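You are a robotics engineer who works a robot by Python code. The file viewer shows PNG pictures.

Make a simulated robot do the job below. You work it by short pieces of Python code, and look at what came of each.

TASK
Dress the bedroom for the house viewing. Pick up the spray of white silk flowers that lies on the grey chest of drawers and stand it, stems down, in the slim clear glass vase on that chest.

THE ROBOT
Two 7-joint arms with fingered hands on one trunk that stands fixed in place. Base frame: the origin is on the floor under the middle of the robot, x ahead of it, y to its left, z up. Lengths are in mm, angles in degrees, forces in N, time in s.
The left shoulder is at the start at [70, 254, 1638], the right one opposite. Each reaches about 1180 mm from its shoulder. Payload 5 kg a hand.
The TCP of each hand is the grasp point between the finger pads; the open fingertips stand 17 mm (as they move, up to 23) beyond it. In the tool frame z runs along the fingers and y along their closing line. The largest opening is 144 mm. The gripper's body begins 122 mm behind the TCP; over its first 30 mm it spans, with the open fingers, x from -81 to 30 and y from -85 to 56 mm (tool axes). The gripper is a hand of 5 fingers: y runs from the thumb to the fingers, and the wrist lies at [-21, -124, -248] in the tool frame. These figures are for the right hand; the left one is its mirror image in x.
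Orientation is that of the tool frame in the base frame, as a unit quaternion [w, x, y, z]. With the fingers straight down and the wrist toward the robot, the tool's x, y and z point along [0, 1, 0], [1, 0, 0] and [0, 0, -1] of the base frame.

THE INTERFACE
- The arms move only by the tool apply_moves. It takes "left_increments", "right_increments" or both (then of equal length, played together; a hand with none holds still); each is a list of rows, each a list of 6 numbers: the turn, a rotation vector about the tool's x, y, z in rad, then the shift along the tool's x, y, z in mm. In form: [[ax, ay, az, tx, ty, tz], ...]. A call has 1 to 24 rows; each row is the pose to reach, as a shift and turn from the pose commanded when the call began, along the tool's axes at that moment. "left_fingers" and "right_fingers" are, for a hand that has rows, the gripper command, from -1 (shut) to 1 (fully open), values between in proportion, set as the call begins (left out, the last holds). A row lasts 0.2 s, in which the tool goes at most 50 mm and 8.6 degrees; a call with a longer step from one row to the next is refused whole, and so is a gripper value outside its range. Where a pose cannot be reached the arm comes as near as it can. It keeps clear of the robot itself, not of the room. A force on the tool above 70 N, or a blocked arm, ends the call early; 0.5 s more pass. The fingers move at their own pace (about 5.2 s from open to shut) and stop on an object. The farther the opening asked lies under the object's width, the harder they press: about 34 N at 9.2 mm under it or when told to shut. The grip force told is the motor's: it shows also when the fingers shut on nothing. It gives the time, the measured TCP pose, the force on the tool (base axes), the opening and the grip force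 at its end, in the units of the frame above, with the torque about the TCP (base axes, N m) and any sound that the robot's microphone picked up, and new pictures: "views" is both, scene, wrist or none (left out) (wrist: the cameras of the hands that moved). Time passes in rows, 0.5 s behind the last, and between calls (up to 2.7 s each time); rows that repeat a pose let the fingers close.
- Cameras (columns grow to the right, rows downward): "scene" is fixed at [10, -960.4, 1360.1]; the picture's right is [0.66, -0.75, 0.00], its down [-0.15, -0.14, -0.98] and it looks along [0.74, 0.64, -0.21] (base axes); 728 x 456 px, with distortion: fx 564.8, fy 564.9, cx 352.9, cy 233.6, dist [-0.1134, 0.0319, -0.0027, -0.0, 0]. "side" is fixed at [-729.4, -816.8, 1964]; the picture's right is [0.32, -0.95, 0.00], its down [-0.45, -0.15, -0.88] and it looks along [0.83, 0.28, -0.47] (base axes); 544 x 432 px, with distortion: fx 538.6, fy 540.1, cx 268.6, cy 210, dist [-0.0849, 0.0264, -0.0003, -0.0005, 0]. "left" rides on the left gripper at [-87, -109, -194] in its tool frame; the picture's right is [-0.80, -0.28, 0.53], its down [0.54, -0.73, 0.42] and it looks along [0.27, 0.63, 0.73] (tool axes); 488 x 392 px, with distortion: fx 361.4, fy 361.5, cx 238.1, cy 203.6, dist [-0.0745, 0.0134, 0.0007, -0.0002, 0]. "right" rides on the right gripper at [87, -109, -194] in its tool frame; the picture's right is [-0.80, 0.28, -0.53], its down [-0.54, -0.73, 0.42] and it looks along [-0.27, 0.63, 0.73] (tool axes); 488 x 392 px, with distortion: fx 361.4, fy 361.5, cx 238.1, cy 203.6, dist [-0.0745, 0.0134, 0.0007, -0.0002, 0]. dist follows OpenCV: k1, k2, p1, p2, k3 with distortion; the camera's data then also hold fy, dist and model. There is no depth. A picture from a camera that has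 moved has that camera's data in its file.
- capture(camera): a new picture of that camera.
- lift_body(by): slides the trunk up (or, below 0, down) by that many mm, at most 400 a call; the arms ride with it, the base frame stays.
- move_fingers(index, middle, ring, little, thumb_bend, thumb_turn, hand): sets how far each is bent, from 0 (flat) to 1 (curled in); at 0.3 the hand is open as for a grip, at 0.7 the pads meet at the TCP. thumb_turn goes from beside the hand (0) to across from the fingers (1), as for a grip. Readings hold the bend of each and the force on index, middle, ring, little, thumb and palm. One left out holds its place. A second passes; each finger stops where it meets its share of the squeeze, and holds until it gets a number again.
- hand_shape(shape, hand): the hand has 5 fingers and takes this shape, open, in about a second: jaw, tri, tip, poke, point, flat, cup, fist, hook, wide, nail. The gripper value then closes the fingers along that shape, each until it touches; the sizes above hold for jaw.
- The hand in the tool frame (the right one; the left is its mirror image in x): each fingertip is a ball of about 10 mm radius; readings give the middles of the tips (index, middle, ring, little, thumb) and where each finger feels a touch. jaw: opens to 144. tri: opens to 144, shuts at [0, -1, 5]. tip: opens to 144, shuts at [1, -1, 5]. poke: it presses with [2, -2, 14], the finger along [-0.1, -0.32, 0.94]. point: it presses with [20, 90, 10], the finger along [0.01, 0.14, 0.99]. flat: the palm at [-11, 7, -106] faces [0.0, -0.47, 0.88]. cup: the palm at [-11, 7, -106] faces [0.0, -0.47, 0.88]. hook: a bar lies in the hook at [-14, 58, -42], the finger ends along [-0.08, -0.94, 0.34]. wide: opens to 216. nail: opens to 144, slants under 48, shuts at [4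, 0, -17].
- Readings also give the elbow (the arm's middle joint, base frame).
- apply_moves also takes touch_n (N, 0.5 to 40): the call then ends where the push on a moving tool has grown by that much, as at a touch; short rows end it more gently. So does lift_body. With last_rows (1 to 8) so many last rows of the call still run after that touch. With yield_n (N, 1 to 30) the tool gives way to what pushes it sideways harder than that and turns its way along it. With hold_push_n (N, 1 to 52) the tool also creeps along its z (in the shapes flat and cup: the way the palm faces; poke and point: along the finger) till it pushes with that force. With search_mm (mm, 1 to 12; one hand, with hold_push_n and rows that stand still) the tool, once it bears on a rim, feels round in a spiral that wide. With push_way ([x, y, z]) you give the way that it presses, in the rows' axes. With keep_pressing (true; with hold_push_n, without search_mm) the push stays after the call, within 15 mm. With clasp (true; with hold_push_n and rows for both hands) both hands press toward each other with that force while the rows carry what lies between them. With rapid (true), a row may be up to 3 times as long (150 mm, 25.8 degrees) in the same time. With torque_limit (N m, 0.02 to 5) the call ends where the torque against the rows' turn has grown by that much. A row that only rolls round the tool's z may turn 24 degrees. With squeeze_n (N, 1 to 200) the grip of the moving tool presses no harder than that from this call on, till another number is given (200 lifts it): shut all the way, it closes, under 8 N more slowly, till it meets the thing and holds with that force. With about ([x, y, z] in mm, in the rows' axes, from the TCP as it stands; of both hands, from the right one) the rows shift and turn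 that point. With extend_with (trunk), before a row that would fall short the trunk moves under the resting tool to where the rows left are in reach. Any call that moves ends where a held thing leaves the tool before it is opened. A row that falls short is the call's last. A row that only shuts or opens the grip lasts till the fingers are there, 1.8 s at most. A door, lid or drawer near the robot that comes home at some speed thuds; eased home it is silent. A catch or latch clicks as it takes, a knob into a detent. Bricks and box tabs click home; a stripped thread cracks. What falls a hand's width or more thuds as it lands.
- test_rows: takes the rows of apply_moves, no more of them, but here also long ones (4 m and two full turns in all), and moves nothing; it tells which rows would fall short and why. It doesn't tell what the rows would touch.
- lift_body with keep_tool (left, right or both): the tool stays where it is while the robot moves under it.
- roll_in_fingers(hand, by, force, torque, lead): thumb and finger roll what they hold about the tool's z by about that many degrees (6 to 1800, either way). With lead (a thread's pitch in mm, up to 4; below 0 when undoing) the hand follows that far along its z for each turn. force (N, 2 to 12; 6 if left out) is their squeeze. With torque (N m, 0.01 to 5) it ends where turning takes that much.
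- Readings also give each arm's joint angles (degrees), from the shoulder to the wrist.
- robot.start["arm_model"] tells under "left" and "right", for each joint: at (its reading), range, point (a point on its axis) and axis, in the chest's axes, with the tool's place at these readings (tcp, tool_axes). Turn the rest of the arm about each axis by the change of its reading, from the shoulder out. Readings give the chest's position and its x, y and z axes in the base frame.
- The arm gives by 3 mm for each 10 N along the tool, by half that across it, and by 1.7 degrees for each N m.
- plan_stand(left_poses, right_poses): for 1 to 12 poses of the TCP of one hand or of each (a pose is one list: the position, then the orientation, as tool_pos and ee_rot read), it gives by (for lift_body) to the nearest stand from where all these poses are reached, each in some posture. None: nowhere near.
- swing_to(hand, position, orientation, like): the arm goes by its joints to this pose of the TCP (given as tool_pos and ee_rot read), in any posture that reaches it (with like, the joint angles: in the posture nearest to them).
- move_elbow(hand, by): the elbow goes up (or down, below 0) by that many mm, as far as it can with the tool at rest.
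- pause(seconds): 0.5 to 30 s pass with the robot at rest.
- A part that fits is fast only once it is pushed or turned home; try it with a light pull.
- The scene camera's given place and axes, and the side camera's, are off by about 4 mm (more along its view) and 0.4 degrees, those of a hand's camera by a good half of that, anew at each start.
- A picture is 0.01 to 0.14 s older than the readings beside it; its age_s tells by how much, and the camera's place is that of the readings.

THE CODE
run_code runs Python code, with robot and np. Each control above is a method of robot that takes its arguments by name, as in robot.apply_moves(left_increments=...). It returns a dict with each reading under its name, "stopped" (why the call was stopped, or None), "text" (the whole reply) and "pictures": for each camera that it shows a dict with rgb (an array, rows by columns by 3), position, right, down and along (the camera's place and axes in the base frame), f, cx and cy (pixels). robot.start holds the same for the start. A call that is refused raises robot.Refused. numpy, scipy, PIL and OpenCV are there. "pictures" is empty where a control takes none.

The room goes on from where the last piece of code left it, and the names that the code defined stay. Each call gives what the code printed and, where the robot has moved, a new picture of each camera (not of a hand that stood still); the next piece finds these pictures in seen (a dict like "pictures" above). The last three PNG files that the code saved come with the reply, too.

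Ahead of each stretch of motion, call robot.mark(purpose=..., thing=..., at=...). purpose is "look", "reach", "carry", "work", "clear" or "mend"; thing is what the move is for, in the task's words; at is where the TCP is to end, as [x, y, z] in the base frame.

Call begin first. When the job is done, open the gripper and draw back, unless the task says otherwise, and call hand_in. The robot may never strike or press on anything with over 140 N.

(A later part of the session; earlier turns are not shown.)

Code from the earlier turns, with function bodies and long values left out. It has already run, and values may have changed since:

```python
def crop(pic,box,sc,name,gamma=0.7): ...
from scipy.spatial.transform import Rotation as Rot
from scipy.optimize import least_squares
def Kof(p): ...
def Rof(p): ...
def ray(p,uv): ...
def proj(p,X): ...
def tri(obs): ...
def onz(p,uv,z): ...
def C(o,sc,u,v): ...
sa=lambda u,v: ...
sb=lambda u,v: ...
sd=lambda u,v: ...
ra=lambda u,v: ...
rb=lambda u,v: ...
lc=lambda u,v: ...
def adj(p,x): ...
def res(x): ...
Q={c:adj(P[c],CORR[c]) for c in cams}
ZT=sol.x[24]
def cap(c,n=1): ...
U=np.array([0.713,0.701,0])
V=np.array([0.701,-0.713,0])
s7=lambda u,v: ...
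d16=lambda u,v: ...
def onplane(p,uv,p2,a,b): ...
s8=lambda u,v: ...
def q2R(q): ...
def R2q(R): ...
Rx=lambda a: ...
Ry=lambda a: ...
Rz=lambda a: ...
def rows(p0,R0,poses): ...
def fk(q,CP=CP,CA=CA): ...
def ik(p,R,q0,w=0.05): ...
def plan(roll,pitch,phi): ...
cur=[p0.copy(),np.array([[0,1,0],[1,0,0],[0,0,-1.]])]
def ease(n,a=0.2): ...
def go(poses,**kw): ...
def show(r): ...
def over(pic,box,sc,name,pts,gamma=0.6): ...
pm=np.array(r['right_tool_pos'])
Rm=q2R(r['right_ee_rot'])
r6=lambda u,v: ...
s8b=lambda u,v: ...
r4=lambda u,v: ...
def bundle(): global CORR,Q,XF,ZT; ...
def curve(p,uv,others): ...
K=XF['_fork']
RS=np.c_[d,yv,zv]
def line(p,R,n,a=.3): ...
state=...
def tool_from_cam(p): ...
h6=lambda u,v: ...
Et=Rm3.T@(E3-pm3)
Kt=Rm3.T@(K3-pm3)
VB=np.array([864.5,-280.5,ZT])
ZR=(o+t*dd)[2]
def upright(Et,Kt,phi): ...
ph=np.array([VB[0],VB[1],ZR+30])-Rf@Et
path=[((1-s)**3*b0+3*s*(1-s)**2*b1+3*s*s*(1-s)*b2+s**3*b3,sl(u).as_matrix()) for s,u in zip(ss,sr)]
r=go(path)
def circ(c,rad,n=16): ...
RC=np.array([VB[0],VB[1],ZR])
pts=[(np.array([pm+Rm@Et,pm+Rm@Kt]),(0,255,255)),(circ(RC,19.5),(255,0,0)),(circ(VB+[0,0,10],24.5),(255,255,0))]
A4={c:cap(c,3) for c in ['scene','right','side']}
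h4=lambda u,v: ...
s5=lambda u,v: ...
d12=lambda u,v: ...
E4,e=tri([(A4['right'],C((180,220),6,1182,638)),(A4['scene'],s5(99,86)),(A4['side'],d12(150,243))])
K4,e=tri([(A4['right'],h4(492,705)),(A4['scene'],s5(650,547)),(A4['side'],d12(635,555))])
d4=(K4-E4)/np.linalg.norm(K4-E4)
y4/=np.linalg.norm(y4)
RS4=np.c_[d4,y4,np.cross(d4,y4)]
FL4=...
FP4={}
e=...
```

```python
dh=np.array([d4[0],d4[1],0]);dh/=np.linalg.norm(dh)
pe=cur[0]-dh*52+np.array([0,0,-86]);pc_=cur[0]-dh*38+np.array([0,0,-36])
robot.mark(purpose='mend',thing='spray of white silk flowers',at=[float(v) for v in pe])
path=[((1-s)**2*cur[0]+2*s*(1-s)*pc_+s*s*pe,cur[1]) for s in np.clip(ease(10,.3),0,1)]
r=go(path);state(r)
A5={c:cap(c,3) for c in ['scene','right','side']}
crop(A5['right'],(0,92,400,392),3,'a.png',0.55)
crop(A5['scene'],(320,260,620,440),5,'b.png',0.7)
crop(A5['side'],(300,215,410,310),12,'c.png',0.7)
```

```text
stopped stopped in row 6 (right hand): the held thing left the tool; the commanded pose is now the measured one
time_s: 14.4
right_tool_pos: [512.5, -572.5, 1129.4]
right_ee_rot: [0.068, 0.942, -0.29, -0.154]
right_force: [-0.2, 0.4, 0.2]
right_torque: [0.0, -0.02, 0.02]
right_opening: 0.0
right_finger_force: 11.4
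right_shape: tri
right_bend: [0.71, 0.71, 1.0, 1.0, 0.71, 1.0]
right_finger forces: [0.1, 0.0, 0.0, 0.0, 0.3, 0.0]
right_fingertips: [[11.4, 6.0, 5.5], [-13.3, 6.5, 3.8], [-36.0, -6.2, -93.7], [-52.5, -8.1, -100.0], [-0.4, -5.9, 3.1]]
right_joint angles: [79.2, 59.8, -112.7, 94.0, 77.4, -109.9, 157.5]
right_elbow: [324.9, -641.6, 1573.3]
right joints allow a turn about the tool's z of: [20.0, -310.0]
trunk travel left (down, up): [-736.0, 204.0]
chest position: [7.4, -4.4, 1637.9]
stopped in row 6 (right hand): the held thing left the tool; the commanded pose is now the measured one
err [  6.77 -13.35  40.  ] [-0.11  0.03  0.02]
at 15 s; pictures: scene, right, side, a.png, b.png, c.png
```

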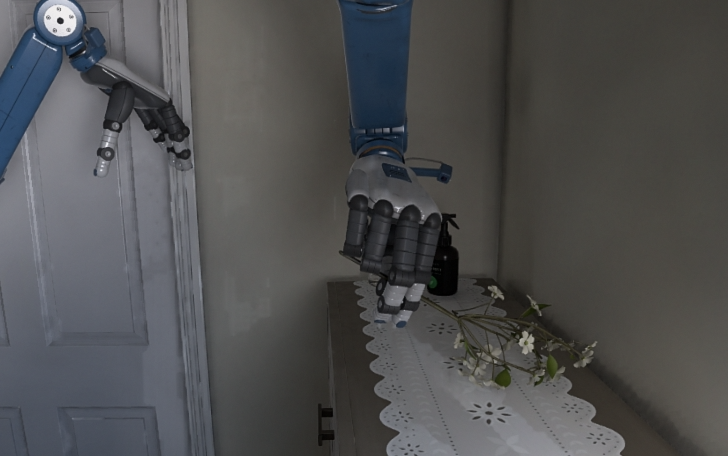

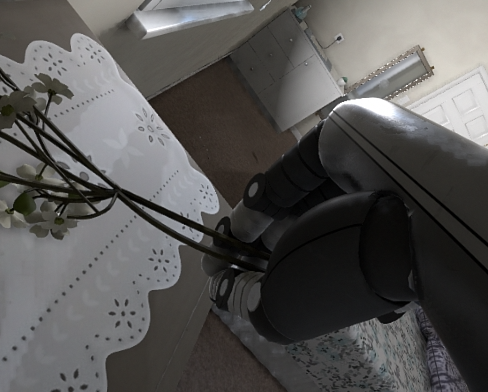

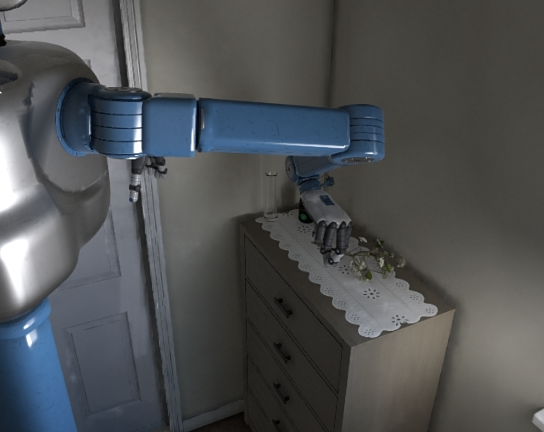

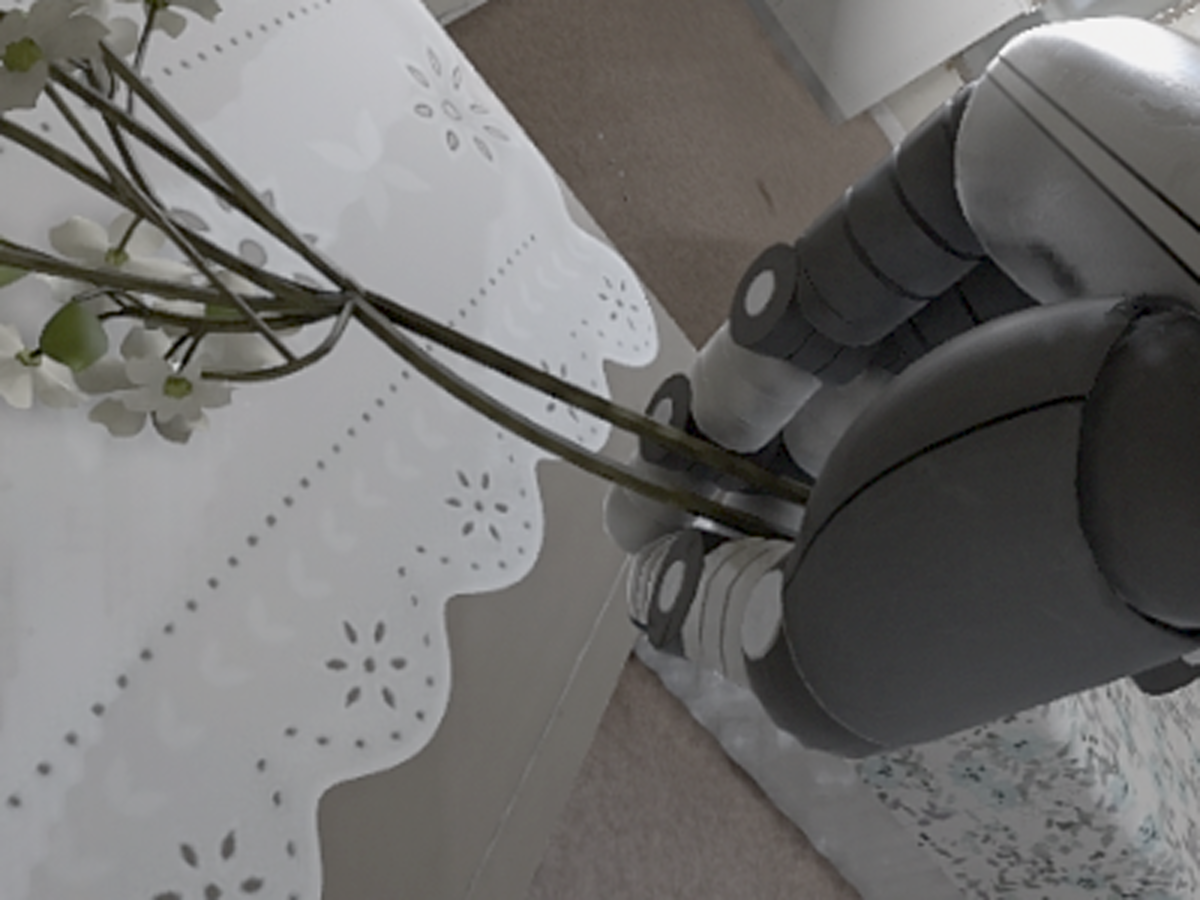

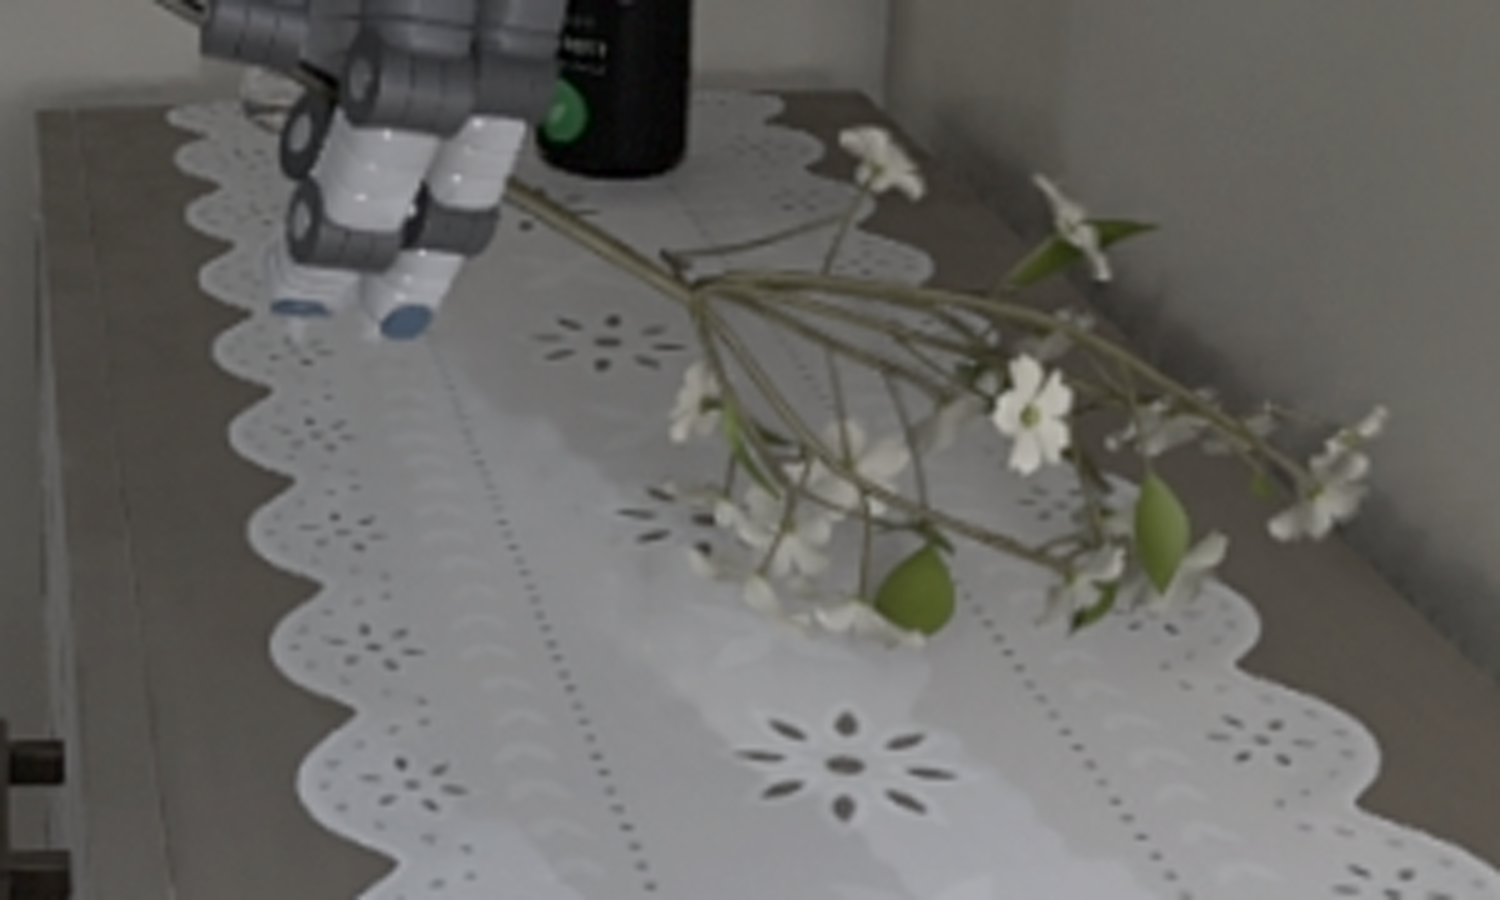

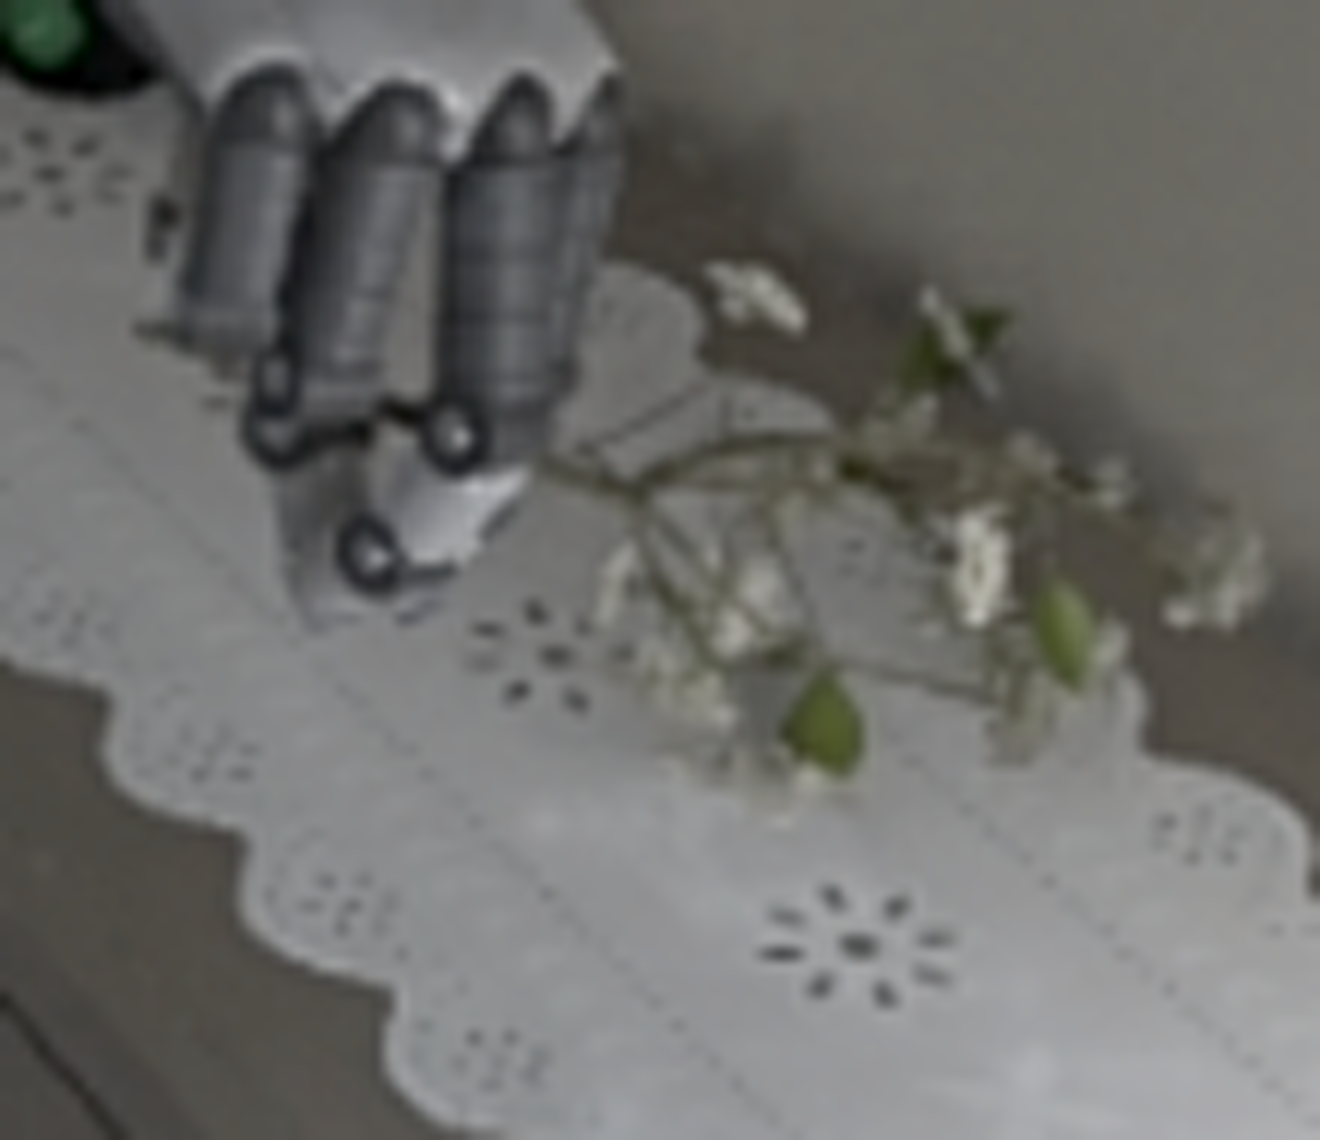

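```python
h3=lambda u,v:C((0,92),3,u,v);s5=lambda u,v:C((320,260),5,u,v);d12=lambda u,v:C((300,215),12,u,v)
# spray model in its own frame (origin fork, x along stem)
MOD={'fork':np.zeros(3),'end':np.array([-172,0,0.]),'up1':(XF['_up1']-K)@RS,'up2':(XF['_up2']-K)@RS,'mid':(XF['_mid']-K)@RS,'twig':np.array([0.1,-22.7,6.8]),'twigend':np.array([11,-31.1,12.7]),'low':np.array([25.5,-2.5,29.5]),'far':np.array([142,33,-58.])}
def fitpose(obs,K0,R0_):
    def f(x):
        R=Rot.from_rotvec(x[3:]).as_matrix()@R0_
        return np.concatenate([proj(p,x[:3]+R@MOD[k])-uv for p,k,uv in obs])
    s=least_squares(f,np.r_[K0,0,0,0],loss='soft_l1');print('res',s.fun.round(1))
    return s.x[:3],Rot.from_rotvec(s.x[3:]).as_matrix()@R0_
a,b,c=A5['right'],A5['scene'],A5['side']
K5,RS5=fitpose([(a,'fork',h3(350,298)),(a,'twig',h3(293,364)),(a,'twigend',h3(202,376)),(a,'up1',h3(20,55)),(b,'fork',s5(697,295)),(b,'up1',s5(874,172)),(b,'mid',s5(1032,415)),(b,'up2',s5(1068,232)),(b,'far',s5(1310,487)),(c,'fork',d12(635,492)),(c,'mid',d12(980,570)),(c,'end',d12(135,326))],K4,RS)
def descr(Kx,Rx_):
    dd=Rx_[:,0];y=np.cross([0,0,-1],dd);y/=np.linalg.norm(y);z=np.cross(dd,y)
    print('fork',Kx,'end',Kx+Rx_@MOD['end'],'heading %.1f pitch %.1f roll %.1f'%(np.degrees(np.arctan2(dd[1],dd[0])),np.degrees(np.arcsin(dd[2])),np.degrees(np.arctan2(Rx_[:,1]@z,Rx_[:,1]@y))))
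descr(K5,RS5)
pc,Rc=tool_from_cam(robot.capture(camera='right')['pictures']['right']);print(pc,pm)
ST=np.array([[x,.9,.2] for x in (-171,-130,-110,-100,-90,-80,-60,-40,-20,0)]);BW=np.array([[-161.77,-5.35,1.5],[-137.55,-7.87,3],[-102.7,-10.9,4.5],[-88,-12.1,5],[-72.91,-13,5.5],[-42.3,-12.4,5.2],[-22.5,-8.6,3.6]])
print(((K5+ST@RS5.T)-pc)@Rc);print(((K5+BW@RS5.T)-pc)@Rc)
pts=[(K5+ST@RS5.T,(0,255,255)),(K5+BW@RS5.T,(255,255,0))]
over(A5['right'],(90,160,310,330),6,'a.png',pts,0.5)
over(A5['scene'],(325,230,475,340),9,'b.png',pts)
```

```text
res [ 1.   0.6 -0.9 -2.2 -0.5 -0.6  0.2  4.2 -0.7 -0.7  0.6 -0.8 -0.2 -0.3  0.2 -0.3  0.2  0.7  0.   0.4 -0.8 -0.3  0.7  0.6]
fork [ 582.46 -626.56 1114.65] end [ 472.64 -529.71 1204.89] heading -41.4 pitch -31.6 roll 23.4
[ 512.28 -571.56 1129.6 ] [ 512.5 -572.5 1129.4]
[[-72.99   3.04 -58.61]
 [-33.97   3.67 -46.06]
 [-14.93   3.98 -39.94]
 [ -5.41   4.13 -36.87]
 [  4.11   4.28 -33.81]
 [ 13.63   4.43 -30.75]
 [ 32.66   4.74 -24.63]
 [ 51.7    5.05 -18.5 ]
 [ 70.74   5.35 -12.38]
 [ 89.77   5.66  -6.26]]
[[-63.25  -2.52 -58.48]
 [-40.04  -5.06 -51.42]
 [ -6.6   -7.83 -41.4 ]
 [  7.52  -8.86 -37.23]
 [ 21.95  -9.65 -32.76]
 [ 51.03  -8.52 -23.26]
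 [ 69.48  -4.25 -16.17]]
at 15 s; pictures: a.png, b.png
```

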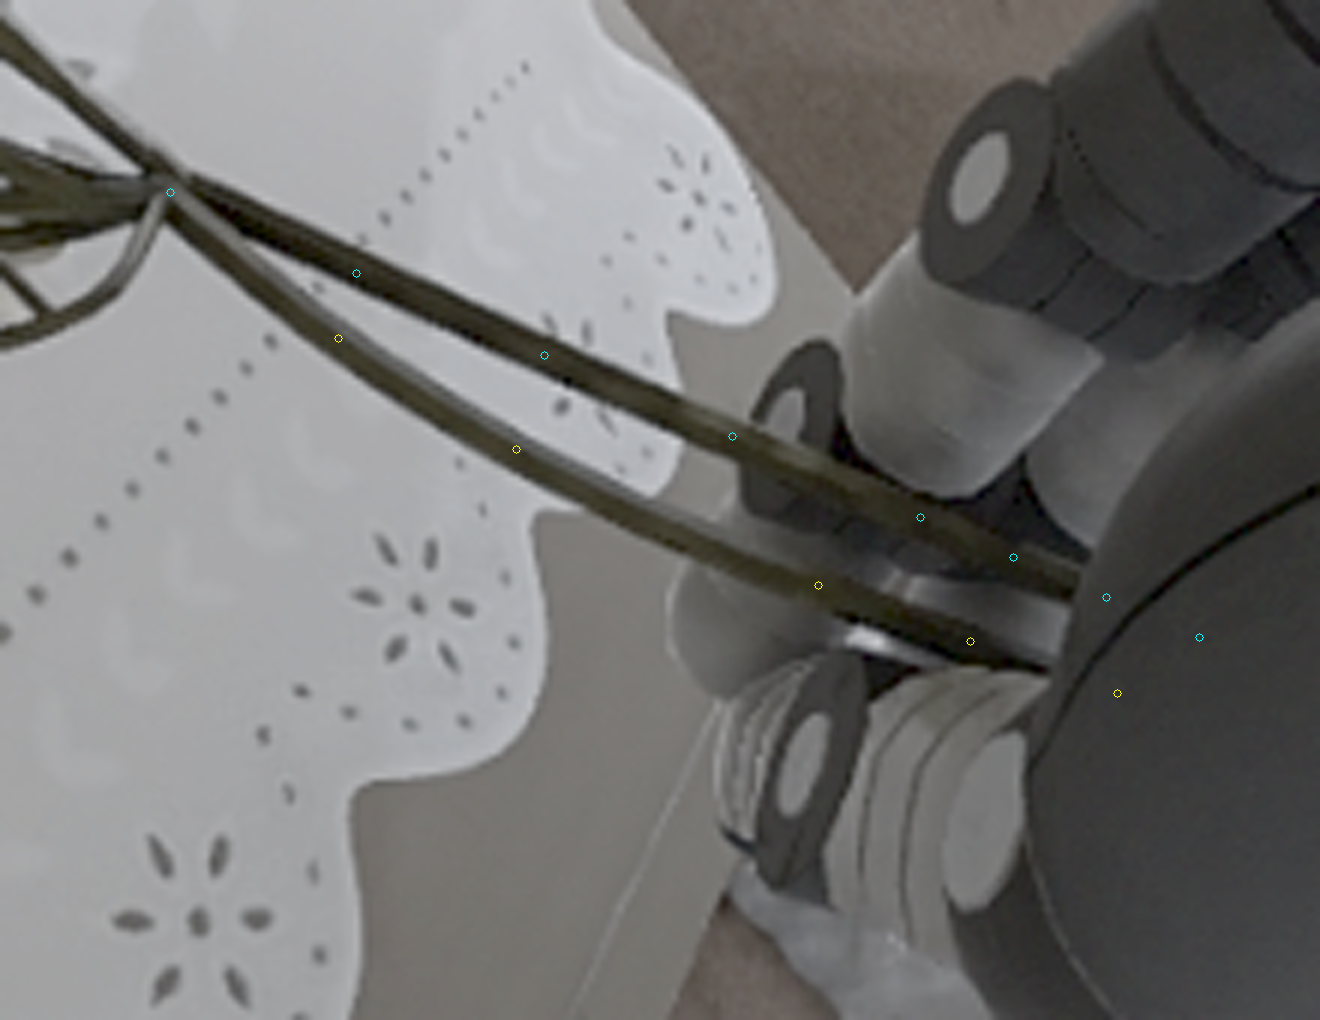

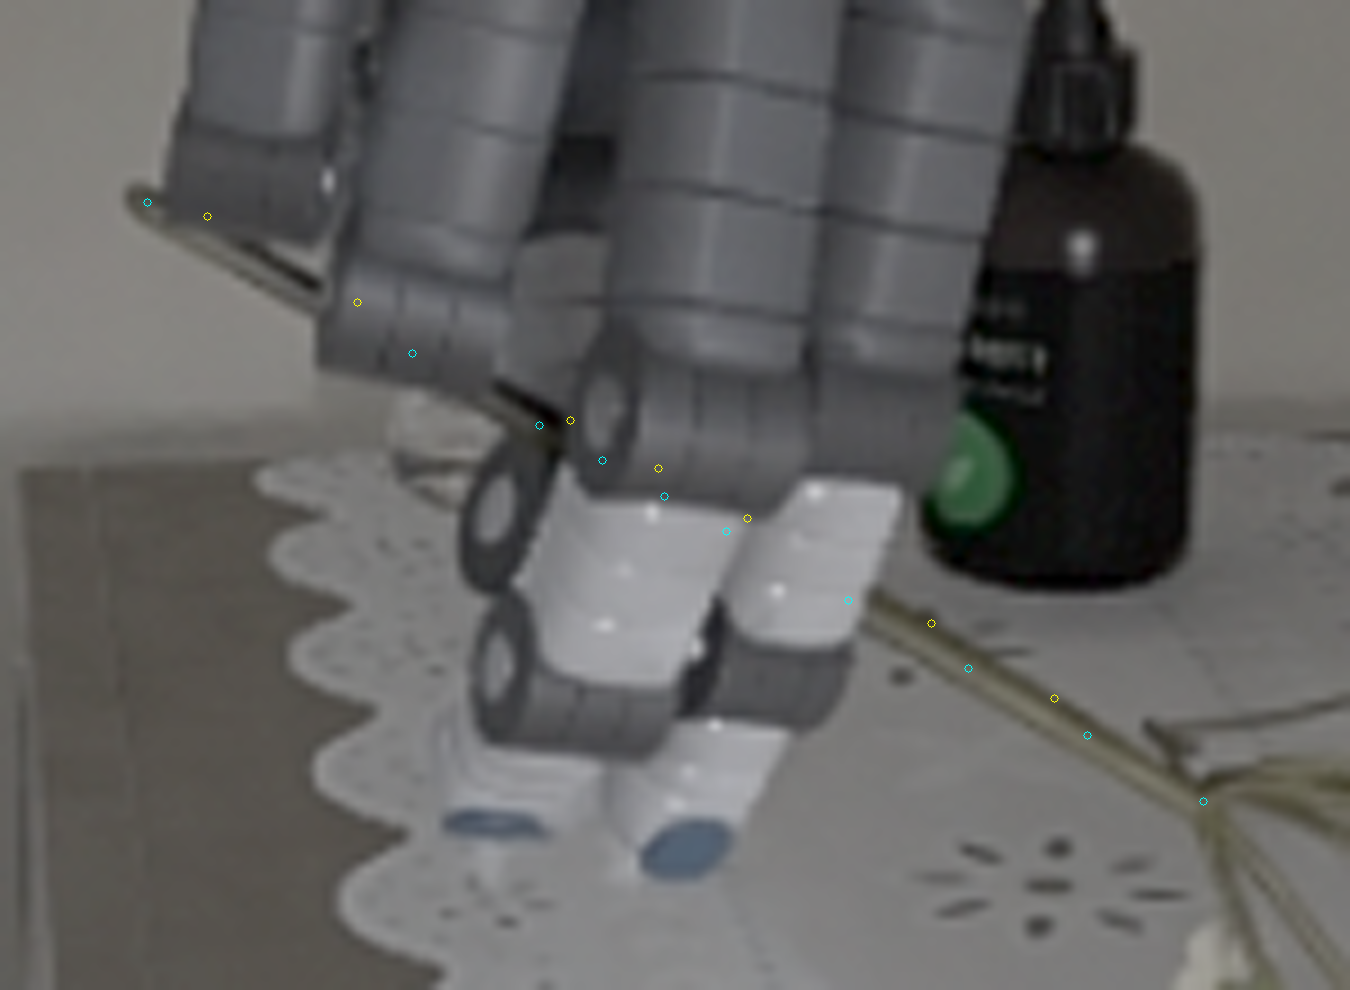

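```python
pe=cur[0]-cur[1][:,2]*10
robot.mark(purpose='mend',thing='spray of white silk flowers',at=[float(v) for v in pe])
r=go(line(pe,cur[1],9),right_fingers=50/72-1);state(r)
A6={c:cap(c,3) for c in ['scene','right','side']}
crop(A6['right'],(0,92,400,392),3,'a.png',0.55)
crop(A6['scene'],(320,240,620,420),5,'b.png',0.7)
crop(A6['side'],(300,215,410,310),12,'c.png',0.7)
```

```text
stopped None
time_s: 17.5
right_tool_pos: [515.0, -571.4, 1139.4]
right_ee_rot: [0.066, 0.942, -0.291, -0.154]
right_force: [-0.1, -0.4, -0.2]
right_torque: [-0.03, 0.0, 0.02]
right_opening: 51.7
right_finger_force: 0.1
right_shape: tri
right_bend: [0.56, 0.56, 0.95, 0.96, 0.55, 1.0]
right_finger forces: [0.1, 0.0, 0.0, 0.1, 0.0, 0.0]
right_fingertips: [[13.1, 35.7, 5.7], [-11.9, 34.9, 5.8], [-35.7, -9.6, -79.2], [-52.2, -12.0, -87.7], [-0.6, -37.1, 4.0]]
right_joint angles: [79.8, 60.0, -112.2, 94.2, 77.6, -110.7, 157.1]
right_elbow: [325.5, -644.1, 1579.4]
right joints allow a turn about the tool's z of: [20.0, -310.0]
trunk travel left (down, up): [-736.0, 204.0]
chest position: [7.2, -4.5, 1637.9]
err [-0.8   0.71  0.57] [ 0.2  -0.07 -0.14]
at 18 s; pictures: scene, right, side, a.png, b.png, c.png
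```

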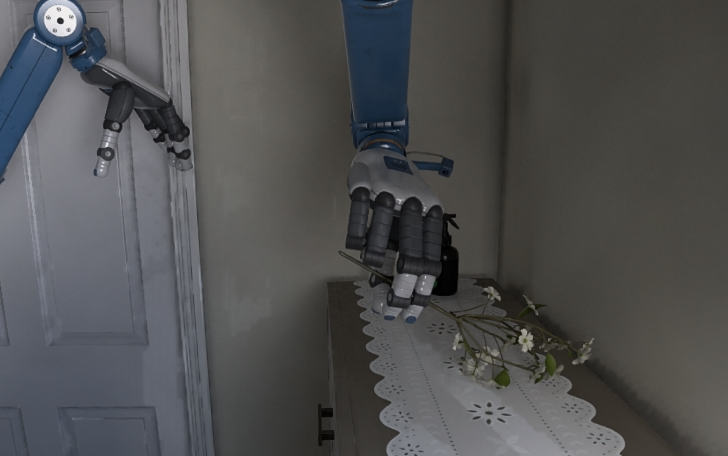

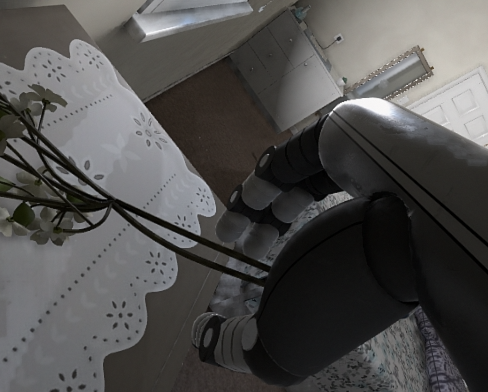

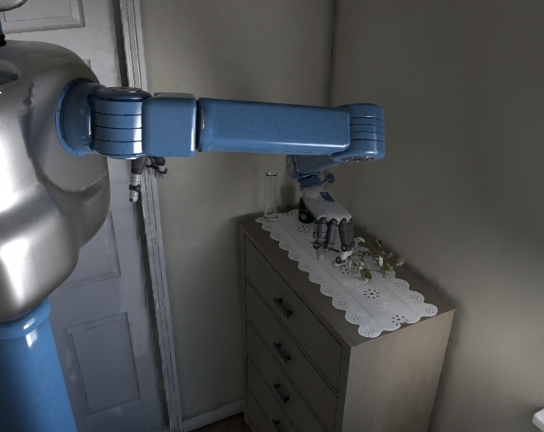

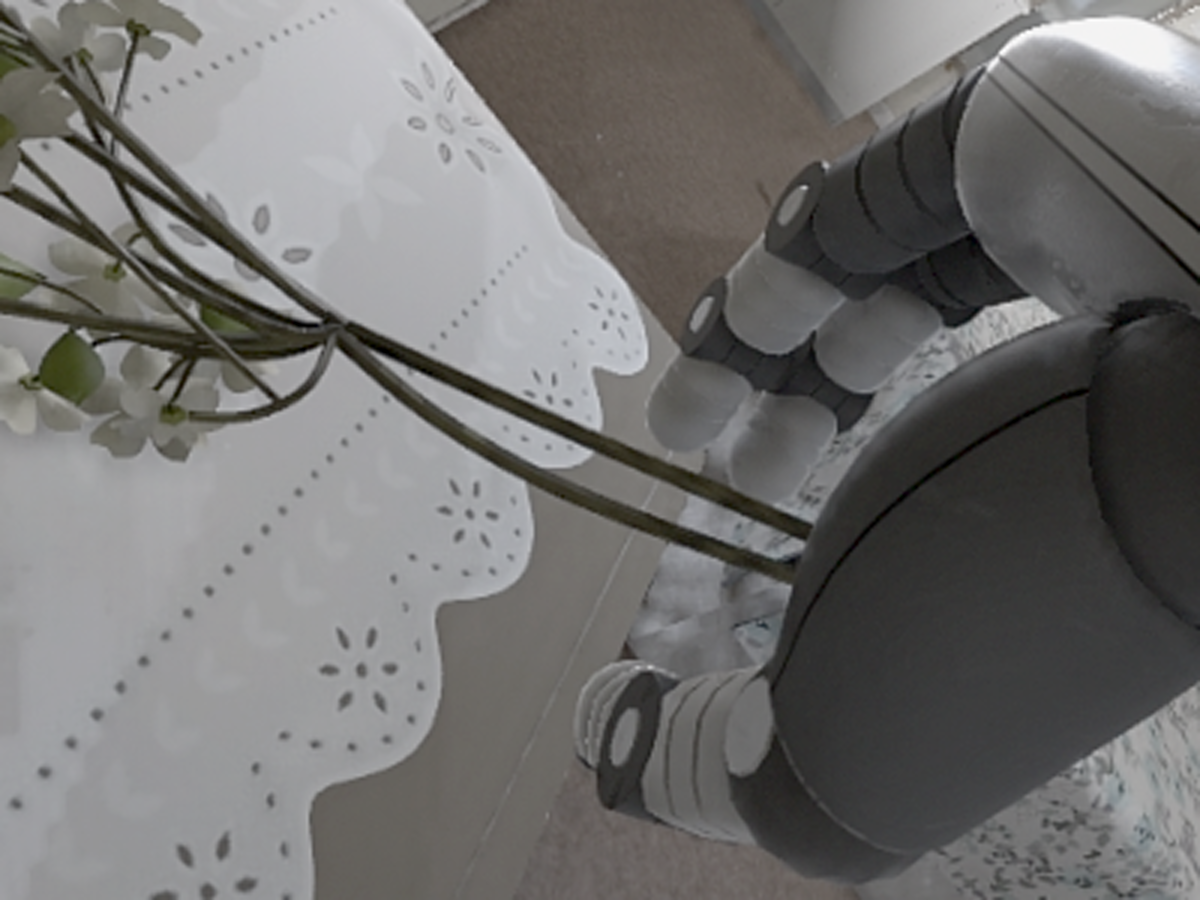

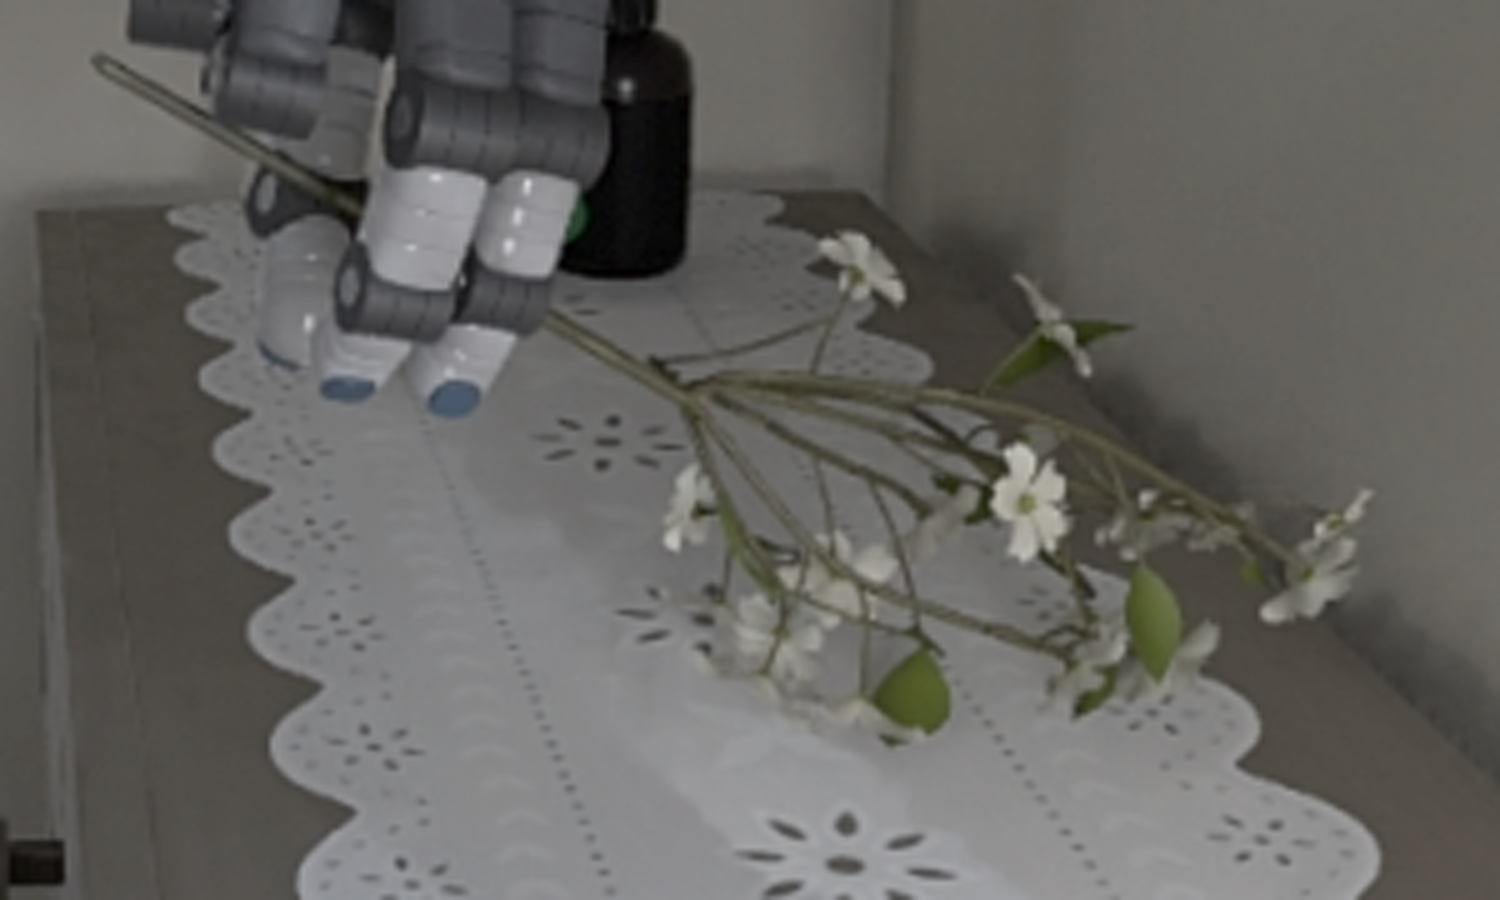

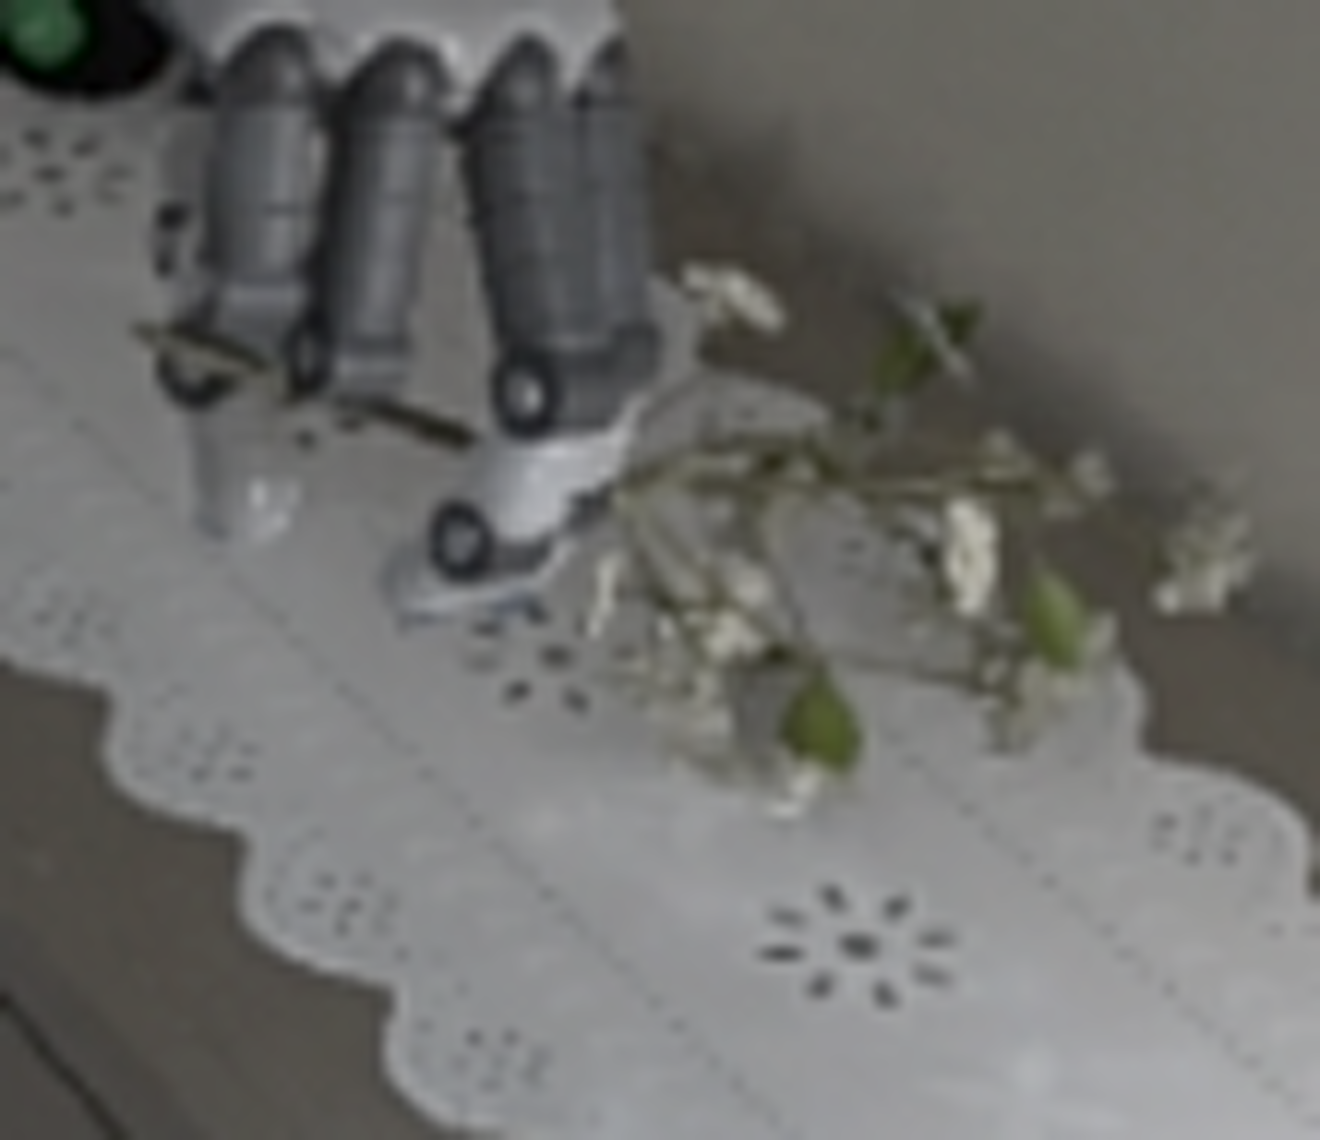

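```python
s5=lambda u,v:C((320,240),5,u,v)
a,b,c=A6['right'],A6['scene'],A6['side']
K6,RS6=fitpose([(a,'fork',h3(338,329)),(a,'twig',h3(276,404)),(a,'twigend',h3(187,415)),(b,'fork',s5(690,397)),(b,'end',s5(95,60)),(b,'up1',s5(855,277)),(b,'mid',s5(1028,502)),(b,'up2',s5(1048,330)),(b,'far',s5(1298,570)),(c,'mid',d12(970,557)),(c,'end',d12(132,326))],K5,RS5)
descr(K6,RS6)
K6t,e=tri([(a,h3(338,329)),(b,s5(690,397))]);print(K6t,e)
for uv in [(400,353),(450,378),(500,401),(600,442),(700,486),(790,525)]:
    X,e=curve(a,h3(*uv),[(b,[s5(97,68),s5(350,215),s5(550,322),s5(685,403)])]);print('st',(X-K6)@RS6,round(e,2))
for uv in [(385,376),(425,411),(470,441),(520,468),(600,504),(700,543),(785,573)]:
    X,e=curve(a,h3(*uv),[(b,[s5(100,57),s5(355,204),s5(555,316),s5(688,395)])]);print('bw',(X-K6)@RS6,round(e,2))
o,dd=ray(Q['scene'],(499,255));X=o+dd*(510-o@U)/(dd@U);print('room corner V',X@V)
print('corner tri',[ (lambda X:(X@U,X@V))(X) for X in [onplane(Q['side'],(331,90),Q['scene'],(499,255),(509,40))]])
pts=[(K6+ST@RS6.T,(0,255,255)),(K6+BW@RS6.T,(255,255,0))]
over(a,(90,170,310,340),6,'a.png',pts,0.5)
over(b,(325,230,475,340),9,'b.png',pts)
```

```text
res [-0.2  0.2 -0.6 -2.2  0.7  0.8 -1.1 -0.4  0.1 -0.2  0.   0.2 -0.4 -0.2  0.1  0.   1.3  0.2 -0.5 -0.3  0.1  0.8]
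fork [ 581.47 -624.58 1113.62] end [ 472.03 -527.63 1204.19] heading -41.5 pitch -31.8 roll 17.7
[ 581.11 -625.22 1113.23] [-0.19 -0.38 -0.86  0.07]
st [-13.08   2.3    0.34] 0.02
st [-24.66   1.42   0.59] 0.06
st [-35.98   0.69   0.52] 0.05
st [-57.88   1.51   0.48] 0.02
st [-80.18   1.87   0.89] 0.02
st [-100.43    2.37    1.25] 0.04
bw [-13.88  -6.05   2.2 ] 0.01
bw [-24.52  -9.86   3.75] 0.07
bw [-35.16 -12.     4.69] 0.0
bw [-46.16 -12.97   5.24] 0.02
bw [-63.05 -13.09   5.49] 0.03
bw [-83.81 -12.34   5.16] 0.06
bw [-101.49  -11.1     4.62] 0.05
room corner V 1078.163125454501
corner tri [(np.float64(479.7753438329516), np.float64(1068.1875438202337))]
at 18 s; pictures: a.png, b.png
```

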